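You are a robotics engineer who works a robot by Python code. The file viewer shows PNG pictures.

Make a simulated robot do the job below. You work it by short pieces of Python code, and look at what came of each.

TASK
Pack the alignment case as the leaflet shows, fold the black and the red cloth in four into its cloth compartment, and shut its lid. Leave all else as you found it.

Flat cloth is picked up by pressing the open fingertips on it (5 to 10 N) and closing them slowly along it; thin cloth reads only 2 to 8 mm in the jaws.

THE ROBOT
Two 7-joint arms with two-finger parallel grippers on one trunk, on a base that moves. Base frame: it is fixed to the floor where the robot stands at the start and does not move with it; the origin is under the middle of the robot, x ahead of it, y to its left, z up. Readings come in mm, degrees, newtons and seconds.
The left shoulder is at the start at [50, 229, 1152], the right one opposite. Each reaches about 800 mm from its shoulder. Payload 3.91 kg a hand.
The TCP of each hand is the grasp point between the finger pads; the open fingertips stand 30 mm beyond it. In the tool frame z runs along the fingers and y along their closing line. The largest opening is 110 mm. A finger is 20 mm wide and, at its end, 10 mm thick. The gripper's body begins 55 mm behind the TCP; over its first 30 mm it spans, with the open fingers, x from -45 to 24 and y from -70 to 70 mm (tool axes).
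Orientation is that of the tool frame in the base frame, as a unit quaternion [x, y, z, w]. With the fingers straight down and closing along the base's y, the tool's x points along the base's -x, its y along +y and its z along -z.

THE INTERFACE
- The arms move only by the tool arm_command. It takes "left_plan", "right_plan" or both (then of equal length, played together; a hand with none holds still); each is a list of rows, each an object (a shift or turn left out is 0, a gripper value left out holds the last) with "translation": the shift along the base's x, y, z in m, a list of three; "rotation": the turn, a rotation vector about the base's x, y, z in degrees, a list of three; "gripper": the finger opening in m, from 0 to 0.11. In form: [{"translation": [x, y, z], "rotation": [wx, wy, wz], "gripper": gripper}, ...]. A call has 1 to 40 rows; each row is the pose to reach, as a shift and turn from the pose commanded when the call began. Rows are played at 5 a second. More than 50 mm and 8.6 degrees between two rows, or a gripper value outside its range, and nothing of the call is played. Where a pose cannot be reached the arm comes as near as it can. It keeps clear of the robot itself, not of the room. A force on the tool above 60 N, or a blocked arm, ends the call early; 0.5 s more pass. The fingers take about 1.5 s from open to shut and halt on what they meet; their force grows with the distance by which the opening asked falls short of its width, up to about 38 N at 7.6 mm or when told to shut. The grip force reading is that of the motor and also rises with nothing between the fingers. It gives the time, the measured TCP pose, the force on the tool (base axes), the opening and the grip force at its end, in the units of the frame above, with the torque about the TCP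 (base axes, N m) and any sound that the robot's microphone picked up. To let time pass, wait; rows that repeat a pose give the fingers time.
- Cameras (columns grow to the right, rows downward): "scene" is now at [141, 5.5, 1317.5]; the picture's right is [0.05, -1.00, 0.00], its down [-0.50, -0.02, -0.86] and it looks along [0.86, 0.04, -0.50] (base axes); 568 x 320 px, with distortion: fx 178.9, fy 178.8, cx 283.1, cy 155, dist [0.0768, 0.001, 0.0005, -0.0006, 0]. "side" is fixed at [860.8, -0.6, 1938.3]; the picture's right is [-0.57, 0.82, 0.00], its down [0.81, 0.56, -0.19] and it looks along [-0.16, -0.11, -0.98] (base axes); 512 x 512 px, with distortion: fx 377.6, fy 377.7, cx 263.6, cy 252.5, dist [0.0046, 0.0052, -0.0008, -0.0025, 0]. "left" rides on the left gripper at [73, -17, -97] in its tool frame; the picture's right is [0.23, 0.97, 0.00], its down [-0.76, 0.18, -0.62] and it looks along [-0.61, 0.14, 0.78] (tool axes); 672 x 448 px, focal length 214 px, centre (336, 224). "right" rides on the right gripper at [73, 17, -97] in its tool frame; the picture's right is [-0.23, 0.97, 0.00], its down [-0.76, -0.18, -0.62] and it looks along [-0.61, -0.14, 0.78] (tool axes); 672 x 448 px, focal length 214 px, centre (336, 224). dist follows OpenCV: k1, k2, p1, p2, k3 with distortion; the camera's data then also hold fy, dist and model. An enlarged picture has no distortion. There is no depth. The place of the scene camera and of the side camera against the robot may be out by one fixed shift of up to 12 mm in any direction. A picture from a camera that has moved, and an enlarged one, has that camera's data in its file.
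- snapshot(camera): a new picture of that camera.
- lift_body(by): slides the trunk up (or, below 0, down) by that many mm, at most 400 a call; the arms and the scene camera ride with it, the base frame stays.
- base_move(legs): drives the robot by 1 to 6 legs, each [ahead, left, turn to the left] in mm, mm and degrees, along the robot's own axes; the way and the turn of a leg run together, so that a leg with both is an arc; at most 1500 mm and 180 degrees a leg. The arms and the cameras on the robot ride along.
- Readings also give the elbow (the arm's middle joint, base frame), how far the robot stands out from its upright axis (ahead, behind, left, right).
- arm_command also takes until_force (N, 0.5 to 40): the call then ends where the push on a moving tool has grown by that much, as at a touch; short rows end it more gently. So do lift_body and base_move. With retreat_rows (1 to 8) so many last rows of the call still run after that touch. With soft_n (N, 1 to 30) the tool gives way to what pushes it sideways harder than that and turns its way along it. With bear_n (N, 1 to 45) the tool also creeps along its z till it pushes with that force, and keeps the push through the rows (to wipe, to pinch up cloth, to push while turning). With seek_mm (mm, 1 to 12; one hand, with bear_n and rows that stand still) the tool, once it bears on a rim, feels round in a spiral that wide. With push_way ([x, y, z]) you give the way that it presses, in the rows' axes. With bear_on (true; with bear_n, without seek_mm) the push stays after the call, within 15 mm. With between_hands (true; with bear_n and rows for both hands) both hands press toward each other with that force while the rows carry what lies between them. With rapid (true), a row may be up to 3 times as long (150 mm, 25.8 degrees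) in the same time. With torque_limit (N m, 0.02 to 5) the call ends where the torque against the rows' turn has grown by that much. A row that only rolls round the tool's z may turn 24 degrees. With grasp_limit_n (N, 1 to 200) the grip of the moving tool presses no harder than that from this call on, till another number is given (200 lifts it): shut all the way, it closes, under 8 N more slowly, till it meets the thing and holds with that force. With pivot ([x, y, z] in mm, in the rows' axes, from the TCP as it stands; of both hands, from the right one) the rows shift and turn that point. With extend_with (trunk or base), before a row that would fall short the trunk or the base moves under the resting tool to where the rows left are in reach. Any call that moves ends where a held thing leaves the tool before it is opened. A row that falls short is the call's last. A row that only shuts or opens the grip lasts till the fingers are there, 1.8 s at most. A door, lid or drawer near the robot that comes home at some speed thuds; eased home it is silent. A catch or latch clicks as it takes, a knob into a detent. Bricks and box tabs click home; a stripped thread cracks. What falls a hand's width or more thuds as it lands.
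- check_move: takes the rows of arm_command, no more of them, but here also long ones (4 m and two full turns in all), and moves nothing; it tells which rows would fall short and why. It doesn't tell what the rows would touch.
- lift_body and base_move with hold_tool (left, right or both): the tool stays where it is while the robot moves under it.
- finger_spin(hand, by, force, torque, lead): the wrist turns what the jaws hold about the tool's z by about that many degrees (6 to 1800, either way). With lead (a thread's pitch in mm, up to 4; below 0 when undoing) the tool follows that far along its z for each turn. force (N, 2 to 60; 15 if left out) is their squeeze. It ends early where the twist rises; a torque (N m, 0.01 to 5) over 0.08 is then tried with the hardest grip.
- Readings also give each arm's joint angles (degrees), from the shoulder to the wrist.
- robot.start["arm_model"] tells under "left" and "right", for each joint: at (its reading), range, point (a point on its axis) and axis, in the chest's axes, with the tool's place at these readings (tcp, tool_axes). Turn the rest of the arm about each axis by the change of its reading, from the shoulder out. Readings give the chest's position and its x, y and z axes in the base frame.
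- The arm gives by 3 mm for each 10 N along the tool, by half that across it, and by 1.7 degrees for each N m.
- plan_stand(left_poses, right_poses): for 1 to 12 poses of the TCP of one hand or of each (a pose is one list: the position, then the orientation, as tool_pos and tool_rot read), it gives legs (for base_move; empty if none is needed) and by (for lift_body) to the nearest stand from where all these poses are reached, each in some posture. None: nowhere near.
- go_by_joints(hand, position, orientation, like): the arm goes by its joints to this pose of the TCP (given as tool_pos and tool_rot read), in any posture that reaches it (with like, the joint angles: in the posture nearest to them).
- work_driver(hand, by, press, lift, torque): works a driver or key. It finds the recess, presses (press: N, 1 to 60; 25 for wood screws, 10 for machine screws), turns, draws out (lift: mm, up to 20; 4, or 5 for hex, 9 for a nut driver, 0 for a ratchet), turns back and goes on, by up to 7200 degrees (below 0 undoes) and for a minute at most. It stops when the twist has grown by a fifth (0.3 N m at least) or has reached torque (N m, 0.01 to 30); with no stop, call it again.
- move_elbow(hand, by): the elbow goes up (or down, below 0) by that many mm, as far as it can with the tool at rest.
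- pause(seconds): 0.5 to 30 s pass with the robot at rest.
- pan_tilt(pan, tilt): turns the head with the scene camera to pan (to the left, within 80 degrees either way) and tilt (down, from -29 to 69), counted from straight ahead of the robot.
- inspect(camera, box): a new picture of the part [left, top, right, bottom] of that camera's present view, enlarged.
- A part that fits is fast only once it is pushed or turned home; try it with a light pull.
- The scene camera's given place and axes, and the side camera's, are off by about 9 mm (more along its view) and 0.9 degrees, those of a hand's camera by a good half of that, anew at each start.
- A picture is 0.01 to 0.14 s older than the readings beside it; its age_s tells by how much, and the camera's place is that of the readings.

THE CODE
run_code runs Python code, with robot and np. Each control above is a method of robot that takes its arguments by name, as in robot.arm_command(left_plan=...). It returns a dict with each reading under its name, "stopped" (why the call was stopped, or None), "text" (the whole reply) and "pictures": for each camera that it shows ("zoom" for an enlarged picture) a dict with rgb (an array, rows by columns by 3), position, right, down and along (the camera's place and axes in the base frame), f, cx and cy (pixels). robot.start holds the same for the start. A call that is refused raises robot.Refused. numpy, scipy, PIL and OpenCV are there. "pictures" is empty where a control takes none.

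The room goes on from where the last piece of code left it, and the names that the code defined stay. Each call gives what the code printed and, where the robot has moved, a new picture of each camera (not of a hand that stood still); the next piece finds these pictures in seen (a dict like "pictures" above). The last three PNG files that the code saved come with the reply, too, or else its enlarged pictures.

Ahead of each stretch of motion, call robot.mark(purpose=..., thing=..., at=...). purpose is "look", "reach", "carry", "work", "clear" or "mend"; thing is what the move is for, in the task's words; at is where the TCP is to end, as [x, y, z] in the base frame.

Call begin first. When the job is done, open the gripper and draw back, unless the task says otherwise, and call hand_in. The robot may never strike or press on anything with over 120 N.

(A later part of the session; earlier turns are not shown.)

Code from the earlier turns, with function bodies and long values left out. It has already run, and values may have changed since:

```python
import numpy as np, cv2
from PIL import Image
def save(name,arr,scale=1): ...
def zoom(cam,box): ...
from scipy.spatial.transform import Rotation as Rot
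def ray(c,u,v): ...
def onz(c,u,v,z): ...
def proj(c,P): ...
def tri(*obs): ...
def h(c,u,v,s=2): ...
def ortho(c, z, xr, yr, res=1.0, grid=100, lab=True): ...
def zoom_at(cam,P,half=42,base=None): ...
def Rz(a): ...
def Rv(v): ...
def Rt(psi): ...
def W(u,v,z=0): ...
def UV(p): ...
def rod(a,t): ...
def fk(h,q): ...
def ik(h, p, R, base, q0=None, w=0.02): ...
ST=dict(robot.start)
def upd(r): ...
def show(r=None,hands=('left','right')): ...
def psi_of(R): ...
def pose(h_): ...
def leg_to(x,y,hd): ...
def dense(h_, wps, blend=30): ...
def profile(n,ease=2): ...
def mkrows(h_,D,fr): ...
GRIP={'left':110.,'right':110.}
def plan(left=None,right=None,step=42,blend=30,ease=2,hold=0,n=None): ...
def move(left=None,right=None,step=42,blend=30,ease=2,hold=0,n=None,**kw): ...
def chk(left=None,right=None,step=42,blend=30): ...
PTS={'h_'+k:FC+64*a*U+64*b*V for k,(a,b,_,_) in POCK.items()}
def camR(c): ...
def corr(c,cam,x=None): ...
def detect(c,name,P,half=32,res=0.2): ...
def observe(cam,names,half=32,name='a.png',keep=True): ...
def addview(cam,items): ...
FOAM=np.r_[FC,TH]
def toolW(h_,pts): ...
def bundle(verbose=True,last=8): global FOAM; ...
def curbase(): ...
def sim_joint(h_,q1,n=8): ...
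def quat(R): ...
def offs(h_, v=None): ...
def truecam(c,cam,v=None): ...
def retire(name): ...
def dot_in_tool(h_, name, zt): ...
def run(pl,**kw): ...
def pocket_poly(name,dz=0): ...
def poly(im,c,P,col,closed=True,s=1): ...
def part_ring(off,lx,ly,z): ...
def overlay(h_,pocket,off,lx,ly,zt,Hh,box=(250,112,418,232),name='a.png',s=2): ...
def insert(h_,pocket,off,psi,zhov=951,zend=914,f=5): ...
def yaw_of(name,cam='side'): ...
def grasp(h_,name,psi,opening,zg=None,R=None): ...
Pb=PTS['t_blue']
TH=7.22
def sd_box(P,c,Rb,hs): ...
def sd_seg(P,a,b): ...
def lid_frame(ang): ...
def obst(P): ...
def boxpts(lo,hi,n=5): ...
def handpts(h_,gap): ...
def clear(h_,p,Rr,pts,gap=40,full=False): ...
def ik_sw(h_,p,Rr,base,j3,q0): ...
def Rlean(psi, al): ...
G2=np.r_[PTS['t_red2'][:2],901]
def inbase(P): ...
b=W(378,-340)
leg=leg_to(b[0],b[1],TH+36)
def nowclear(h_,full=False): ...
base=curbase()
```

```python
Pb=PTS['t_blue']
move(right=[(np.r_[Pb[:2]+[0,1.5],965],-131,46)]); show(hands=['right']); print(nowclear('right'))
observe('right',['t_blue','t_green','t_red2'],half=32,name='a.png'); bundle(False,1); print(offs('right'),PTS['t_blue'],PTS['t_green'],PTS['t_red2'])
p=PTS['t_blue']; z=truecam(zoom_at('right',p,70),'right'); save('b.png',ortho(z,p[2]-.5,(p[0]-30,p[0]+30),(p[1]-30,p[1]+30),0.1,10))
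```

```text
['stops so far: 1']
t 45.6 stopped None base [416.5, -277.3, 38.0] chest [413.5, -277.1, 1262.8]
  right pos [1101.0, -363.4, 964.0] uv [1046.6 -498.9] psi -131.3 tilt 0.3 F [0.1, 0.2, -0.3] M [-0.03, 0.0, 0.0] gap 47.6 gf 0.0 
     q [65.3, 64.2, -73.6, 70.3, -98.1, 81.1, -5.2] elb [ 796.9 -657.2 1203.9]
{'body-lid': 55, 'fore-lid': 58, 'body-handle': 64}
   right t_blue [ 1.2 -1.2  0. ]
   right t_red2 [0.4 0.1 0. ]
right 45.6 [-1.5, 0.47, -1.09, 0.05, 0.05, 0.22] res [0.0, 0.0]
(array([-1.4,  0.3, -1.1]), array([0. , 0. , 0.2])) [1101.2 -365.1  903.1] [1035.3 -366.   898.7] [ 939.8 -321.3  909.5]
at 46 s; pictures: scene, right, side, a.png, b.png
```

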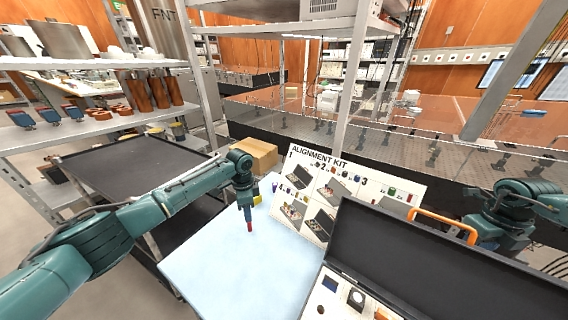

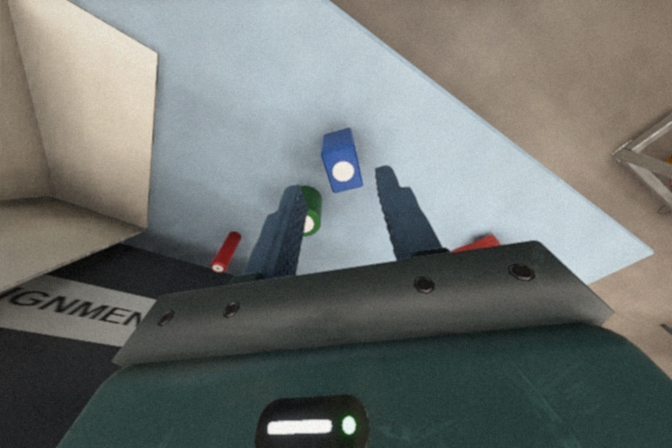

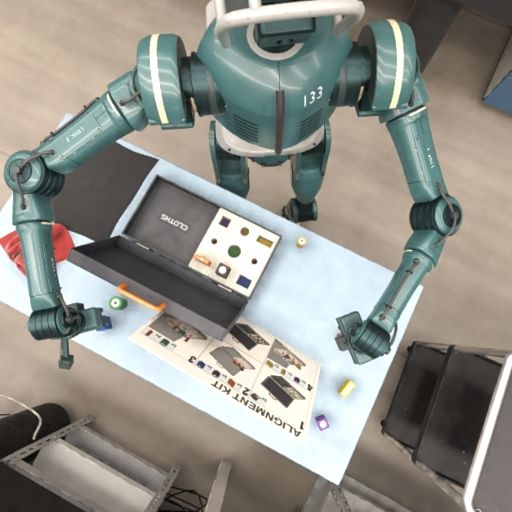

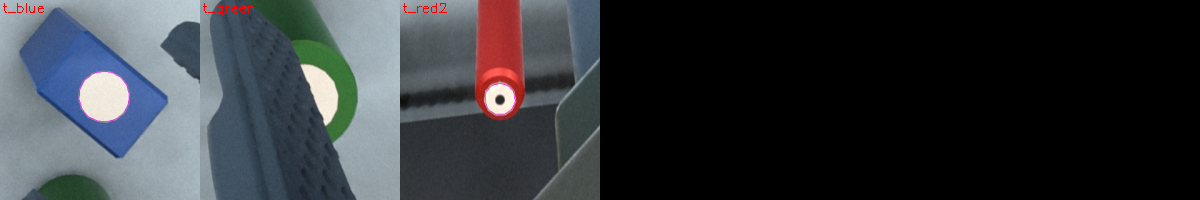

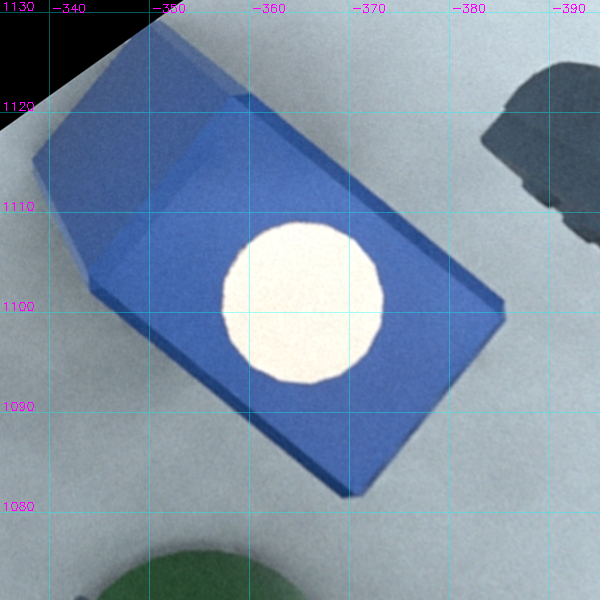

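```python
def run(pl,**kw):
    r=upd(robot.arm_command(**pl,**kw))
    for k,rows in pl.items():
        if 'gripper' in rows[-1]: GRIP[k[:-5]]=rows[-1]['gripper']*1000
    if r['stopped']: print('STOPPED:',r['stopped'][:110])
    extra=[l for l in r['text'].split('\n') if l.split(':')[0] not in robot.start and 'joints allow' not in l and 'mean force' not in l and 'stops so far' not in l and l!=r['stopped']]
    if extra: print(extra)
    return r
def show(r=None,hands=('left','right')):
    s=ST
    print('t',s['clock'],'base uv',UV(s['robot x, y, heading'][:2]),round(s['robot x, y, heading'][2]-TH,1),'chest z',s['chest position'][2])
    for h_ in hands:
        print(' ',h_,'pos',s[h_+'_tool_pos'],'uv',UV(s[h_+'_tool_pos'])[:2],'psi %.1f tilt %.1f'%psi_of(Rot.from_quat(s[h_+'_tool_rot']).as_matrix()),'F',s[h_+'_ft_force'],'M',s[h_+'_moment'],'gap',s[h_+'_finger_gap'],'gf',s[h_+'_grasp_force'],'\n     q',s[h_+'_joint angles'],'elb',UV(s[h_+'_elbow']))
def pathclear(h_,wps,blend=30,gap=40,j3=None,n=14):
    s,pos,sl,g=dense(h_,wps,blend); q=np.array(ST[h_+'_joint angles']); j3=q[2] if j3 is None else j3
    for i in np.linspace(0,len(s)-1,n).astype(int):
        Rr=sl(s[i]).as_matrix(); q,e,pts=ik_sw(h_,pos[i],Rr,curbase(),j3,q); print('   ',UV(pos[i]),round(e),np.round(q),clear(h_,pos[i],Rr,pts,gap))
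HELD=grasp('right','blue',-129.2,42); print(nowclear('right'))
Hp=PTS['h_blue']; p0,_=pose('right')
wr=[(p0+W(-10,0,255),-125),(W(790,-450,1175),-95),(W(750,-260,1060),-84),(np.r_[Hp[:2]+[-2,0],970],-83)]
pathclear('right',wr,70,26)
```

```text
before closing [-0.1  0.3 11.5]
gap 25.2 22.0
in hand [-0.2 -0.7 11.5]
{'fore-lid': 27, 'finger-table': 28, 'body-lid': 68}
    [1048.  -501.4  915.7] 0 [ 61.  61. -74.  65. -98.  75. -10.] {'fore-lid': 27, 'finger-table': 28, 'body-lid': 68}
    [1045.5 -501.4  979.7] 0 [ 68.  65. -74.  72. -97.  82.  -8.] {'body-lid': 52, 'body-handle': 60, 'fore-lid': 69}
    [1043.  -501.4 1043.6] 0 [ 75.  67. -74.  75. -96.  90.  -8.] {'body-handle': 58, 'body-lid': 60, 'body-leaf': 87}
    [1040.2 -501.3 1108.4] 0 [ 84.  68. -74.  76. -95.  99.  -9.] {'body-handle': 86, 'finger-lid': 88, 'body-leaf': 96}
    [1020.5 -497.6 1154.5] 0 [ 90.  69. -74.  80. -93. 105.  -6.] {'finger-handle': 87, 'finger-lid': 90, 'body-handle': 116}
    [ 972.4 -487.8 1171.8] 0 [ 92.  74. -74.  93. -88. 107.  -5.] {'finger-handle': 59, 'finger-lid': 78, 'body-handle': 125}
    [ 909.7 -474.8 1172.9] 0 [ 93.  79. -74. 109. -83. 107.  -2.] {'finger-handle': 56, 'finger-lid': 66, 'body-handle': 129}
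    [ 846.5 -461.2 1173.7] 0 [ 95.  82. -74. 122. -78. 107.   2.] {'finger-lid': 70, 'finger-handle': 72, 'body-handle': 131}
    [ 800.2 -435.1 1164. ] 0 [ 95.  80. -74. 132. -76. 104.   6.] {'finger-lid': 89, 'finger-handle': 101, 'body-handle': 129}
    [ 777.3 -389.5 1138.4] 0 [ 90.  71. -74. 134. -79. 101.  14.] {'finger-lid': 96, 'finger-handle': 117, 'body-handle': 119}
    [ 765.9 -335.6 1105.7] 0 [ 83.  59. -74. 132. -87.  99.  19.] {'finger-lid': 93, 'body-lid': 102, 'body-handle': 106}
    [ 755.7 -282.1 1071.3] 0 [ 76.  47. -74. 127. -95. 100.  22.] {'body-lid': 86, 'finger-lid': 88, 'fore-lid': 103}
    [ 757.7 -241.8 1025.8] 0 [  68.   39.  -74.  119. -104.   99.   19.] {'body-lid': 64, 'finger-lid': 67, 'fore-lid': 69}
    [ 769.6 -210.9  970. ] 0 [  60.   33.  -74.  110. -114.   97.   13.] {'body-lid': 30, 'finger-lid': 33, 'fore-lid': 51}
at 48 s; pictures: scene, right, side, a.png
```

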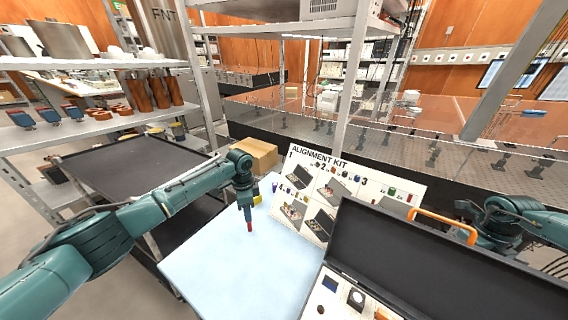

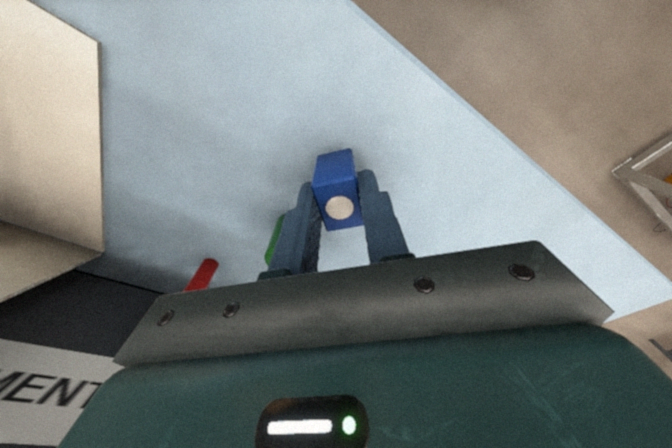

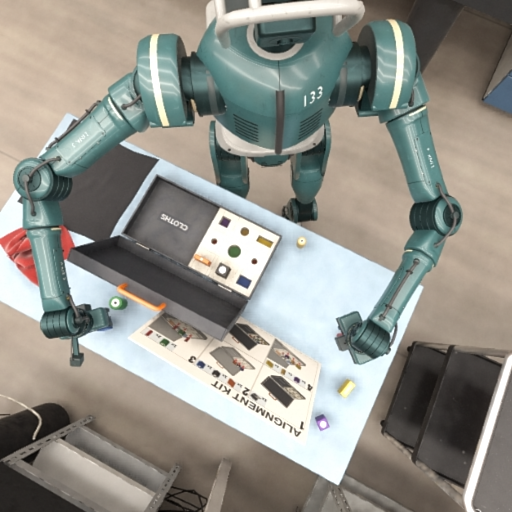

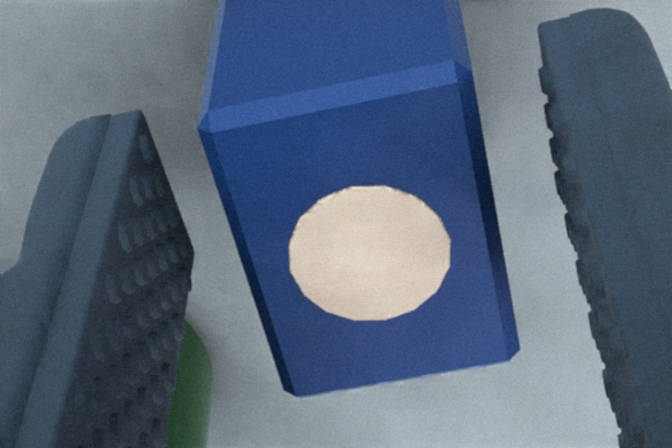

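```python
robot.mark(purpose='carry',thing='blue block',at=[float(Hp[0]),float(Hp[1]),922.])
wr=[(p0+W(-10,0,245),-125),(W(810,-460,1165),-98),(W(755,-270,1055),-84),(np.r_[Hp[:2]+[0,0],970],-83)]
chk(right=wr,blend=70)
move(right=wr,blend=70); show(hands=['right']); print(nowclear('right'))
observe('right',['h_redL','h_green','h_redR','h_brass','h_purple','h_yellow'],half=30,name='b.png'); bundle(False,1); print(offs('right'))
print(dot_in_tool('right','t_blue',HELD[2])[0])
c=overlay('right','blue',HELD,35,25,HELD[2],45)
```

```text
22 rows: every row is in reach
t 53.0 base uv [ 378.3 -327.4] 30.8 chest z 1262.2
  right pos [792.0, -112.2, 969.4] uv [ 771.6 -210.8] psi -83.2 tilt 0.2 F [-0.2, 0.0, -0.6] M [-0.01, -0.02, -0.01] gap 25.2 gf 22.0 
     q [68.6, 34.5, -84.1, 109.5, -108.6, 89.9, 15.6] elb [ 832.2 -505.5 1167. ]
{'body-lid': 28, 'finger-lid': 31, 'fore-lid': 65}
   right h_redL [2.9 2.  0. ]
   right h_brass [2.4 2.2 0. ]
   right h_yellow [3.1 2.4 0. ]
right 53.0 [-2.27, -1.67, 0.08, 0.07, 0.11, 0.18] res [0.0, 0.1, 0.1]
(array([-2.2, -1.6, -0. ]), array([0.1, 0.1, 0.2]))
[-0.4 -0.1 11.5]
at 53 s; pictures: scene, right, side, b.png, a.png
```

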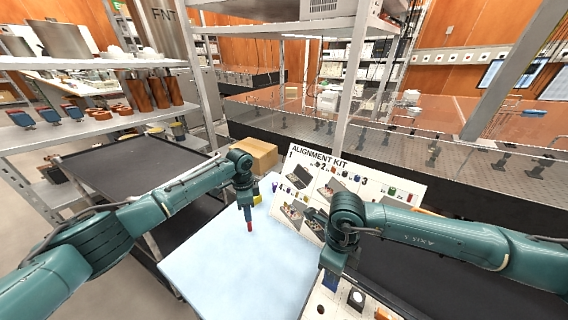

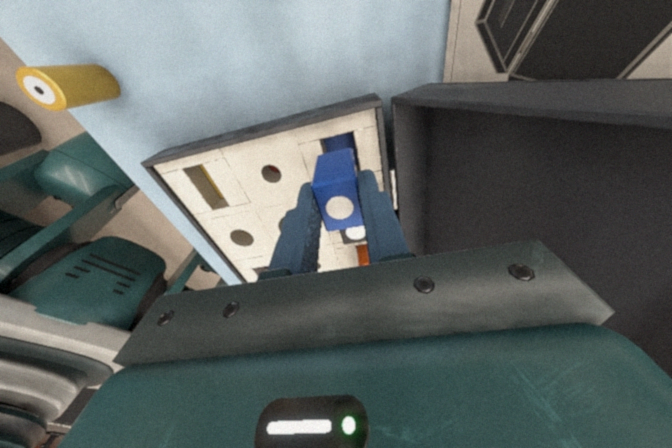

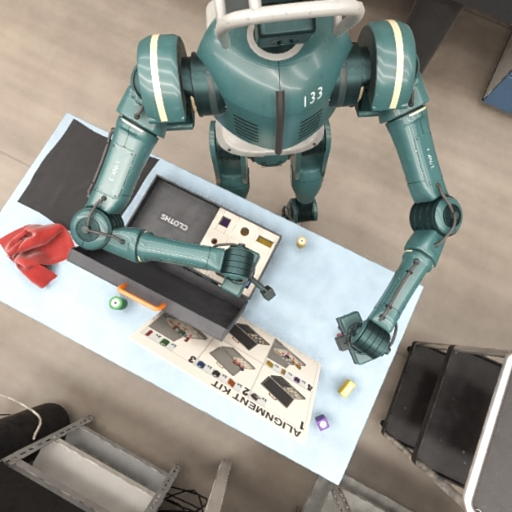

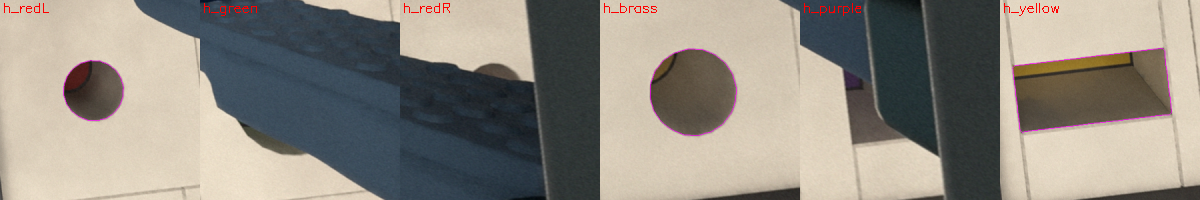

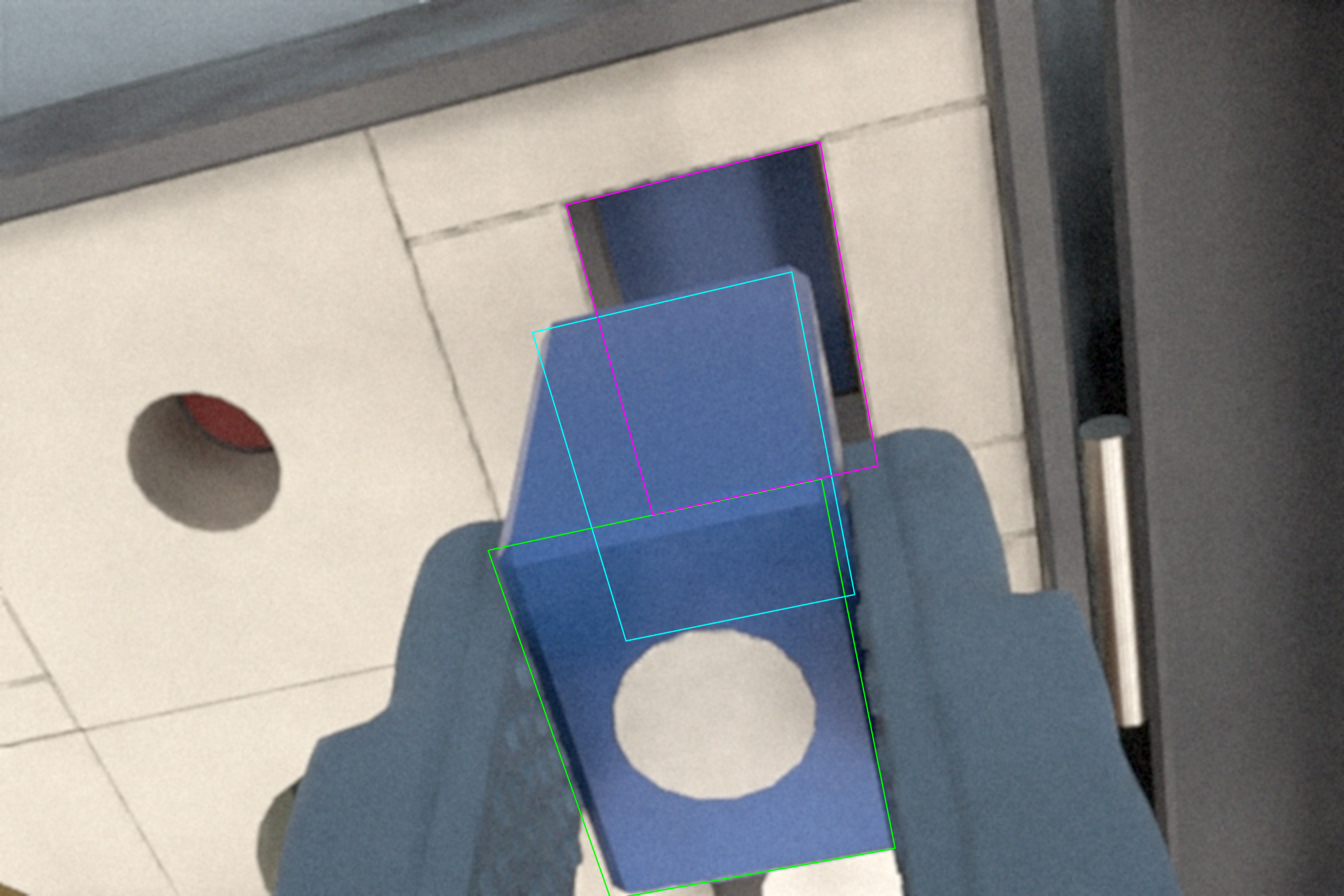

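```python
Pp=insert('right','blue',(0.0,0.1),FOAM[3]-90,zhov=949,zend=915)
z=zoom('right',(250,112,418,232)); save('a.png',z['rgb'],1.5); print(nowclear('right'))
```

```text
shift [2.6 1.5]
STOPPED: stopped in row 7 (right hand): the force on the tool changed by as much as was asked; the commanded pose now l
t 55.9 base uv [ 378.3 -327.4] 30.8 chest z 1262.1
  right pos [794.5, -110.9, 921.6] uv [ 774.3 -209.9] psi -82.6 tilt 0.1 F [-0.1, -0.2, 0.6] M [0.03, 0.02, 0.0] gap 25.2 gf 21.6 
     q [64.4, 33.4, -87.0, 105.2, -113.6, 85.0, 13.2] elb [ 824.4 -503.5 1147.2]
{'body-lid': 5, 'finger-lid': 11, 'finger-table': 34}
at 56 s; pictures: scene, right, side, a.png
```

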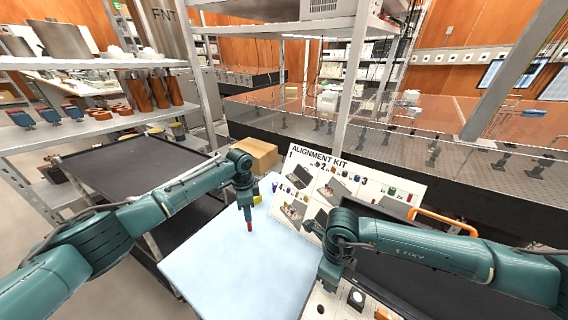

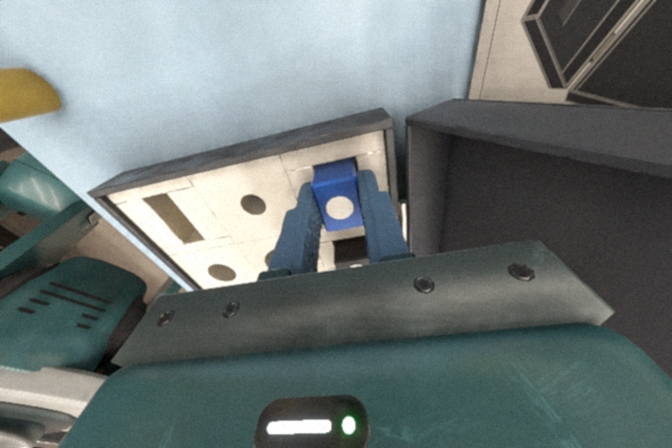

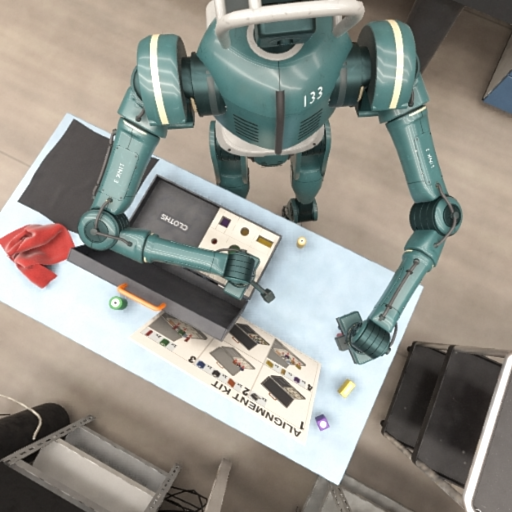

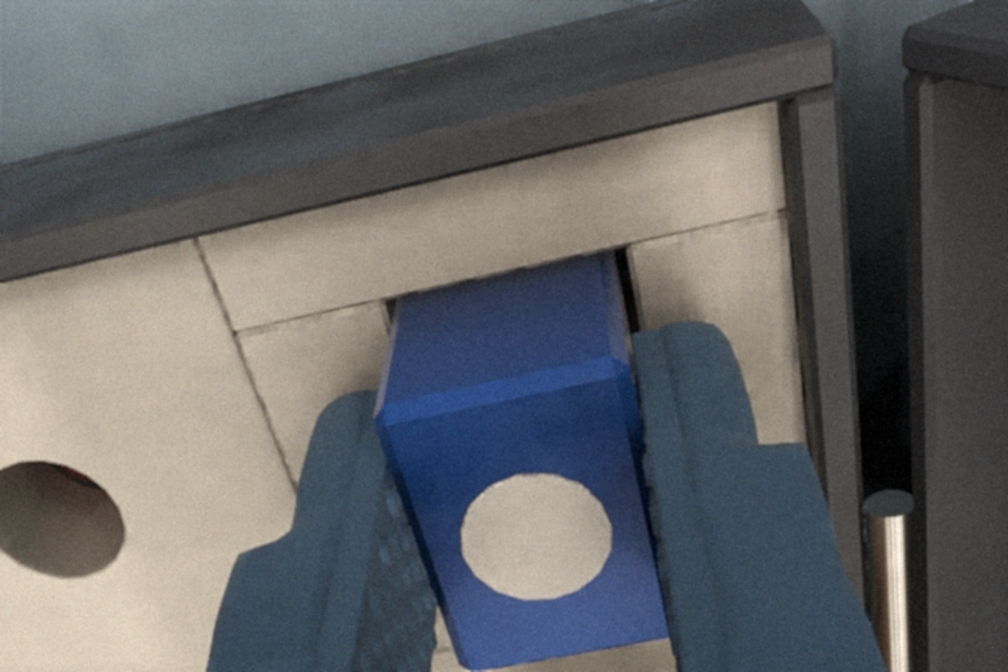

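```python
p0,_=pose('right')
robot.mark(purpose='clear',thing='blue block',at=[float(p0[0]),float(p0[1]),980.])
move(right=[(None,None,36)],n=1)
Rg=Rlean(TH-180,10); Pg=np.r_[PTS['t_green'][:2],913.5-22*np.cos(np.radians(10))]-22*Rg[:,2]; print(Pg)
wr=[(p0+W(-3,0,65),None,36),(W(800,-440,1150),-135,50),(W(1015,-493,1155),Rlean(TH-180,4),58),(Pg-55*Rg[:,2],Rg,58)]
pathclear('right',wr,60,58); chk(right=wr,blend=60)
```

```text
[1039.4 -365.2  913.5]
    [ 774.2 -210.   921.5] 0 [  64.   33.  -87.  105. -114.   85.   13.] {'finger-lid': 0, 'body-lid': 5, 'finger-table': 33}
    [ 772.3 -213.9  977.5] 0 [  72.   35.  -87.  110. -106.   88.   16.] {'finger-lid': 19, 'body-lid': 31, 'finger-leaf': 71}
    [ 776.4 -250.9 1015.7] 0 [  78.   43.  -87.  118. -100.   90.   25.] {'finger-lid': 31, 'body-lid': 41, 'cam-lid': 78}
    [ 782.3 -298.2 1049.3] 0 [ 83.  52. -87. 125. -95.  90.  33.] {'finger-lid': 40, 'body-lid': 49, 'body-handle': 69}
    [ 788.1 -344.7 1082.4] 0 [ 89.  63. -87. 130. -89.  92.  38.] {'finger-lid': 50, 'body-lid': 70, 'body-handle': 74}
    [ 794.  -392.1 1116. ] 0 [ 96.  73. -87. 132. -83.  95.  42.] {'finger-lid': 62, 'finger-handle': 80, 'body-handle': 94}
    [ 812.1 -430.7 1141.3] 0 [101.  80. -87. 130. -79. 100.  44.] {'finger-lid': 61, 'finger-handle': 80, 'body-handle': 116}
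    [ 855.8 -453.7 1151.3] 0 [102.  81. -87. 121. -80. 102.  44.] {'finger-lid': 45, 'finger-handle': 67, 'body-handle': 116}
    [ 912.3 -467.7 1152.6] 0 [100.  78. -87. 107. -82. 103.  43.] {'finger-handle': 26, 'finger-lid': 46, 'body-handle': 105}
    [ 969.  -481.7 1153.2] 0 [ 99.  73. -87.  92. -84. 104.  43.] {'finger-handle': 33, 'finger-lid': 65, 'finger-leaf': 93}
    [1003.3 -490.7 1133.5] 0 [ 96.  70. -87.  82. -86. 102.  44.] {'finger-handle': 61, 'finger-lid': 76, 'body-leaf': 97}
    [1007.4 -493.  1084.5] 0 [ 89.  69. -87.  80. -86.  97.  42.] {'finger-lid': 68, 'finger-handle': 68, 'body-handle': 69}
    [1001.1 -493.  1026.5] 0 [ 81.  69. -87.  79. -87.  91.  41.] {'body-lid': 43, 'body-handle': 49, 'finger-lid': 68}
    [ 994.8 -493.   967.7] 0 [ 74.  67. -87.  76. -87.  85.  40.] {'body-lid': 37, 'flange-lid': 44, 'body-handle': 55}
21 rows: every row is in reach
at 56 s; pictures: scene, right, side
```

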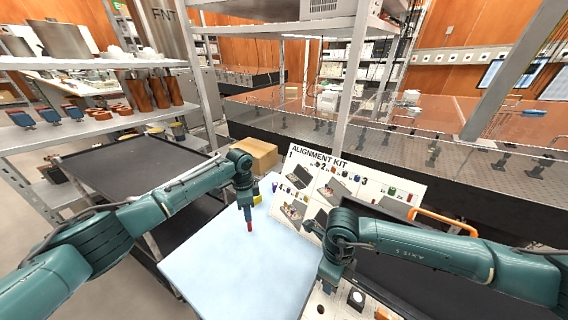

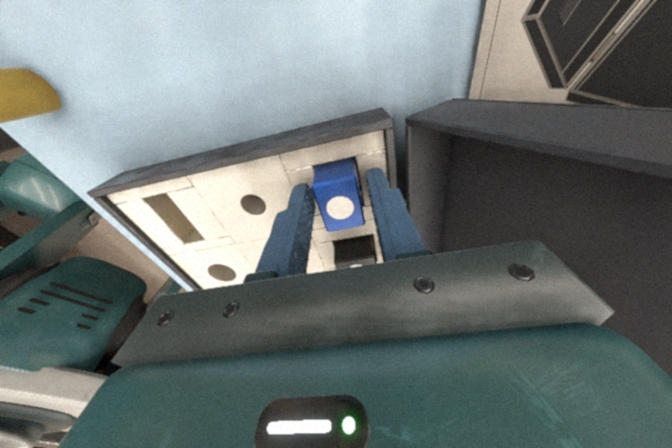

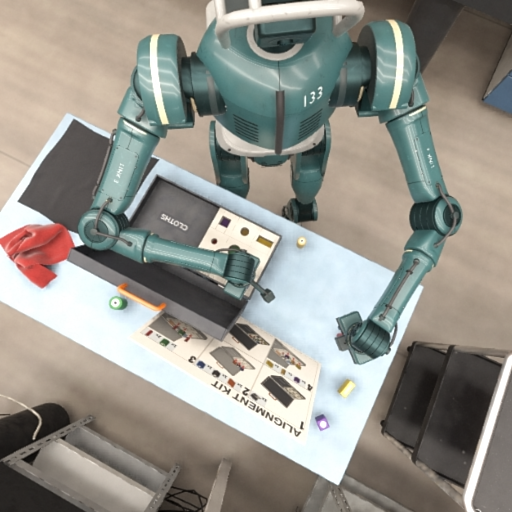

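```python
robot.mark(purpose='reach',thing='green cylinder',at=[float(x) for x in Pg])
wr=[(p0+W(-6,0,65),None,36),(W(800,-450,1155),-135,50),(W(1015,-497,1160),Rlean(TH-180,4),58),(Pg-55*Rg[:,2],Rg,58)]
move(right=wr,blend=60); show(hands=['right']); print(nowclear('right'))
observe('right',['t_green','t_red2'],half=32,name='a.png'); bundle(False,1); print(offs('right'),PTS['t_green'],PTS['t_red2'])
q,e,pts=ik_sw('right',Pg,Rg,curbase(),ST['right_joint angles'][2]-3,ST['right_joint angles']); print(q,clear('right',Pg,Rg,pts,54))
```

```text
t 61.2 base uv [ 378.3 -327.4] 30.8 chest z 1261.7
  right pos [1049.4, -364.1, 967.3] uv [ 995.3 -493.1] psi -172.9 tilt 10.0 F [0.5, 0.1, -0.1] M [-0.02, 0.08, -0.01] gap 57.7 gf 0.2 
     q [63.5, 66.6, -72.3, 76.6, -92.1, 88.8, 39.6] elb [ 789.1 -668.4 1204. ]
{'body-lid': 37, 'flange-lid': 45, 'body-handle': 55}
   right t_green [ 0.2 -0.1  0. ]
   right t_red2 [-0.5  0.6  0. ]
right 61.2 [-0.26, 0.08, -0.2, 0.02, 0.01, 0.1] res [0.0, 0.0]
(array([-0.3, -0. , -0.2]), array([0. , 0. , 0.1])) [1035.6 -365.8  898.8] [ 940.7 -321.   910.3]
[ 59.   64.7 -75.3  74.8 -92.5  81.2  39.1] {'fore-lid': 19, 'finger-table': 24, 'flange-lid': 38}
at 61 s; pictures: scene, right, side, a.png
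```

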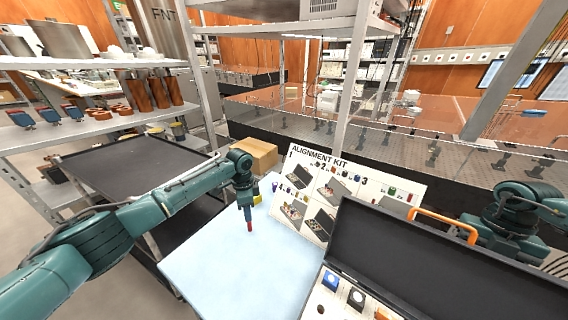

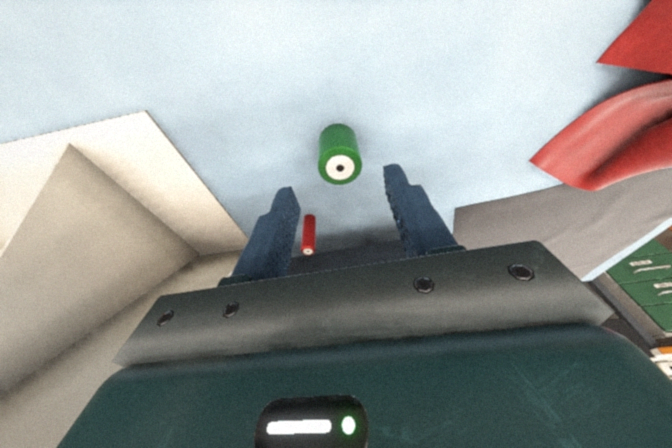

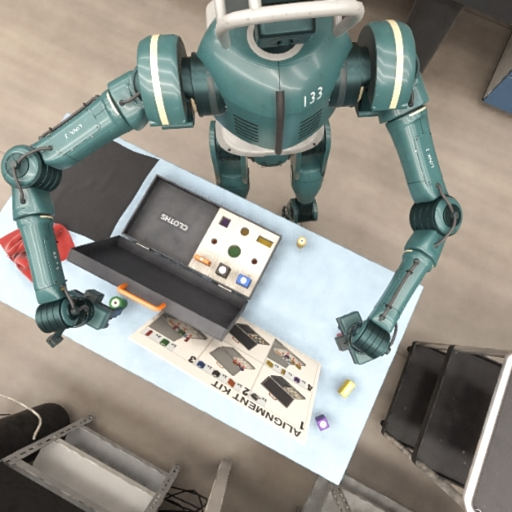

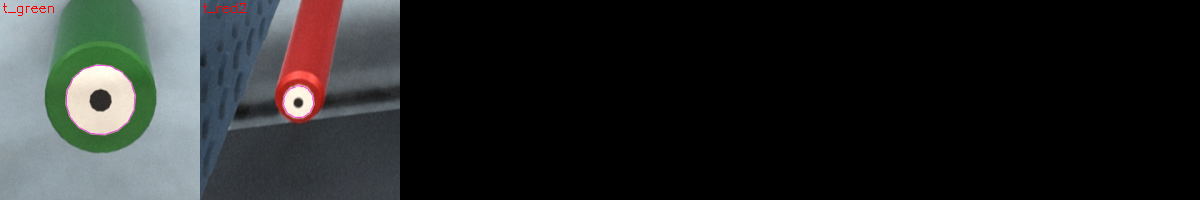

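```python
def dot_rel(h_,name,dz,box=(270,150,402,238)):
    # dot position relative to the TCP, in tool axes, given its height dz over the TCP
    z=corr(zoom(h_,box),h_); p,Rr=pose(h_); Q,im=detect(z,name,p+[0,0,dz],30)
    return (None if Q is None else Rr.T@(Q-p)),z
o,er=offs('right'); Pg=np.r_[PTS['t_green'][:2],913.5-22*np.cos(np.radians(10))]-22*Rg[:,2]-o
move(right=[(Pg,Rg,54)],step=20); print(nowclear('right'))
dz=PTS['t_green'][2]-(pose('right')[0][2]+o[2]); q_,z=dot_rel('right','t_green',dz); print(q_,Rg.T@(PTS['t_green']-Pg-o))
if q_ is not None and np.linalg.norm(q_-Rg.T@(PTS['t_green']-Pg-o))<4:
    move(right=[(None,None,0)],n=1,grasp_limit_n=25); print(ST['right_finger_gap'])
    HELD,z=dot_rel('right','t_green',dz); print(HELD); save('c.png',z['rgb'])
    RG0=pose('right')[1]; ZG0=pose('right')[0][2]+o[2]
    Hp=PTS['h_green']; p0,_=pose('right'); Pin=Hp-Rg@HELD
    robot.mark(purpose='carry',thing='green cylinder',at=[float(Pin[0]),float(Pin[1]),920.])
    wr=[(p0+W(25,-8,250),Rg),(W(800,-460,1165),Rg),(W(720,-310,1050),Rg),(np.r_[Pin[:2]+[2,1.5],968],Rg)]
    move(right=wr,blend=70); show(hands=['right']); print(nowclear('right'))
    observe('right',['h_redL','h_redR','h_brass','h_purple','h_yellow'],half=30,name='b.png'); bundle(False,1); print(offs('right'))
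    print(dot_rel('right','t_green',dz)[0])
```

```text
{'fore-lid': 19, 'finger-table': 25, 'flange-lid': 38}
[-0.5  1.  16.1] [-1.2  0.  15.2]
35.0
[-0.8 -2.1 16.1]
t 68.2 base uv [ 378.3 -327.4] 30.8 chest z 1262.3
  right pos [742.4, -183.5, 967.6] uv [ 713.5 -275.3] psi -172.9 tilt 9.8 F [-0.2, -0.1, -1.1] M [0.02, -0.02, 0.01] gap 35.0 gf 22.7 
     q [63.8, 45.2, -83.2, 123.5, -102.5, 87.2, 108.1] elb [ 822.4 -565.8 1162.1]
{'cam-lid': 49, 'fore-lid': 68, 'finger-table': 78}
   right h_redL [3.6 1.6 0. ]
   right h_redR [2.7 2.2 0. ]
right 68.2 [-1.97, -1.45, 0.54, 0.03, 0.13, 0.26] res [0.0, 0.0]
(array([-2.2, -1.8,  0.7]), array([0. , 0.1, 0.3]))
None
at 68 s; pictures: scene, right, side, c.png, b.png
```

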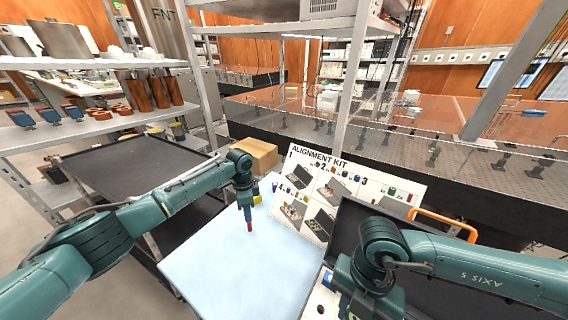

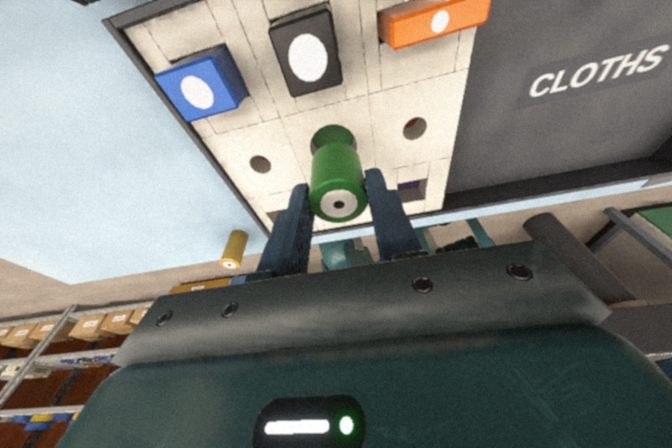

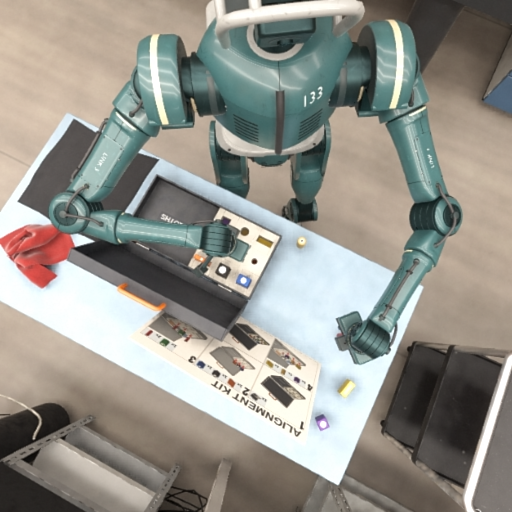

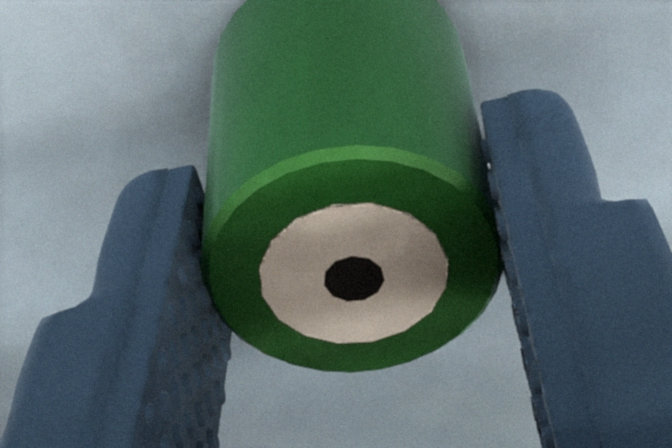

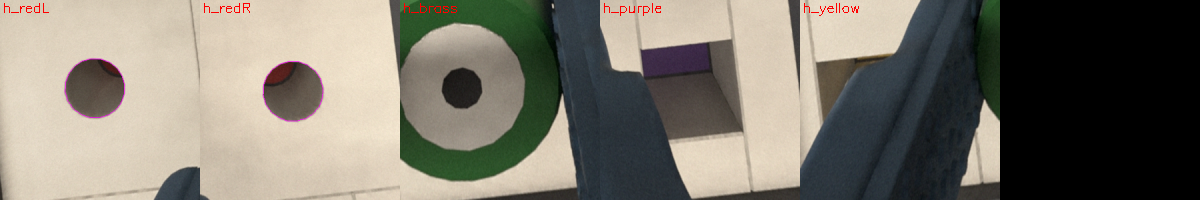

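```python
def overlay_cyl(h_,pocket,held,dia,Hh,Rref,box=(250,112,418,232),name='a.png',s=2):
    z=zoom(h_,box); c=corr(z,h_); im=np.array(Image.fromarray((255*(z['rgb']/255)**.75).astype(np.uint8)).resize((672*s,448*s),Image.LANCZOS))
    t=np.linspace(0,2*np.pi,40); ring=np.stack([np.cos(t),np.sin(t),0*t],1)
    for r_,dz_,col in((dia/2,-1.5,(0,255,0)),(dia/2,-Hh+1.5,(0,255,255)),(2,0,(255,0,0))):
        poly(im,c,toolW(h_,np.array(held)+(ring*r_+[0,0,dz_])@Rref),col,s=s)
    if pocket: poly(im,truecam(z,h_),pocket_poly(pocket),(255,0,255),s=s)
    save(name,im); return c
c=overlay_cyl('right','green',(-0.8,-0.3,16.1),35.4,40.5,RG0)
```

```text
at 68 s; pictures: a.png
```

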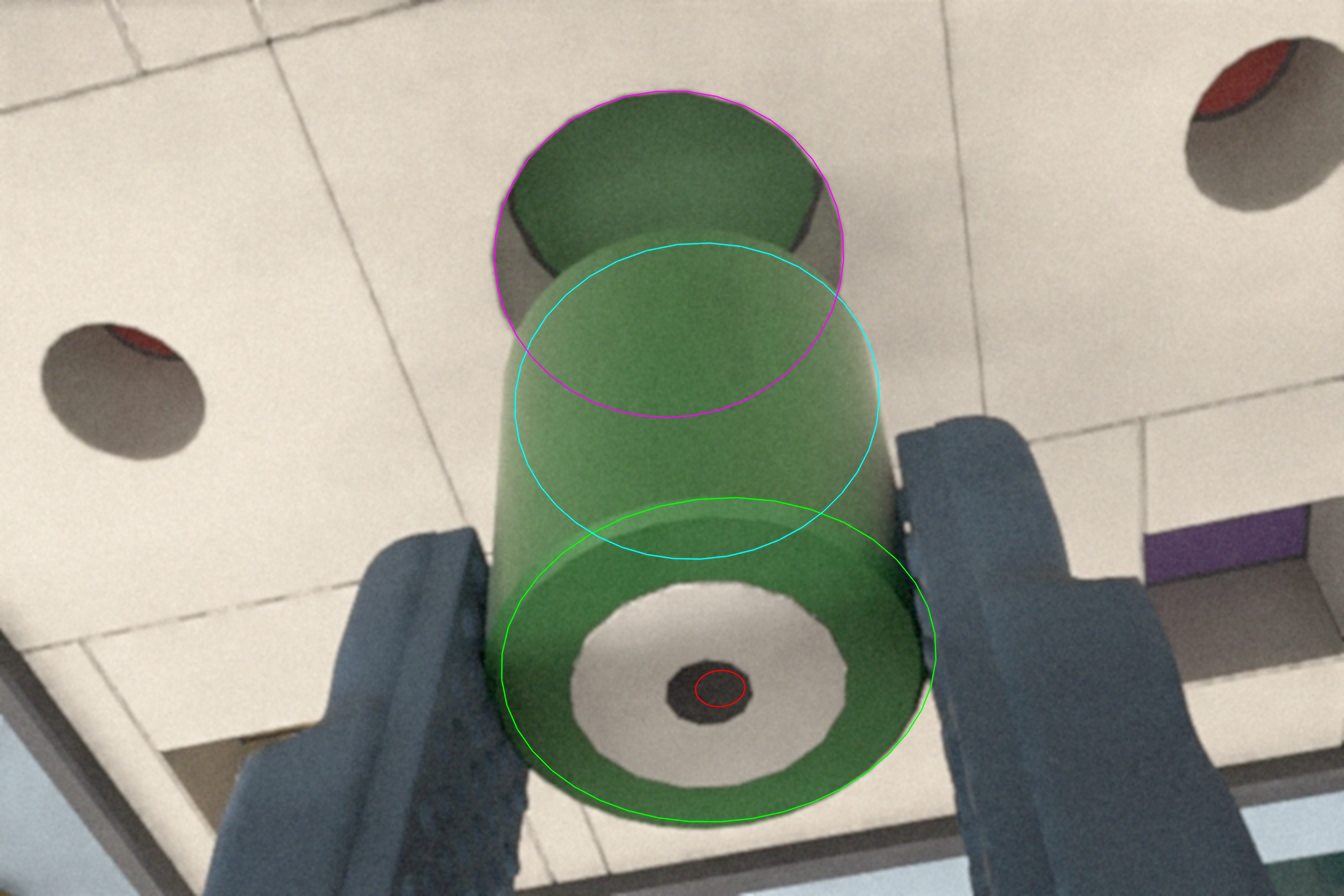

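```python
def insert2(h_,pocket,held,Rtrue,zhov,zend,f=5):
    o,er=offs(h_); Rr=Rv(-er)@Rtrue
    Pp=PTS['h_'+pocket]-Rtrue@np.array(held)-o
    print('shift',Pp[:2]-pose(h_)[0][:2])
    move(**{h_:[(np.r_[Pp[:2],zhov+6],Rr),(np.r_[Pp[:2],zhov],Rr)]},step=14)
    r=move(**{h_:[(np.r_[Pp[:2],zend],Rr)]},step=5,ease=0,until_force=f)
    show(hands=[h_]); return Pp
print(ZG0)
Pp=insert2('right','green',(-0.1,-1.0,16.1),RG0,948,914)
z=zoom('right',(250,112,418,232)); save('a.png',z['rgb'],1.5)
```

```text
914.3110761754466
shift [-0.   1.1]
STOPPED: stopped in row 7 (right hand): the force on the tool changed by as much as was asked; the commanded pose now l
t 71.0 base uv [ 378.3 -327.4] 30.8 chest z 1262.3
  right pos [742.7, -181.8, 920.2] uv [ 714.  -273.7] psi -173.3 tilt 9.7 F [0.0, 0.2, 0.0] M [0.0, -0.01, 0.0] gap 35.0 gf 22.1 
     q [59.0, 44.0, -86.2, 119.1, -108.7, 82.7, 106.1] elb [ 814.4 -564.8 1141. ]
at 71 s; pictures: scene, right, side, a.png
```

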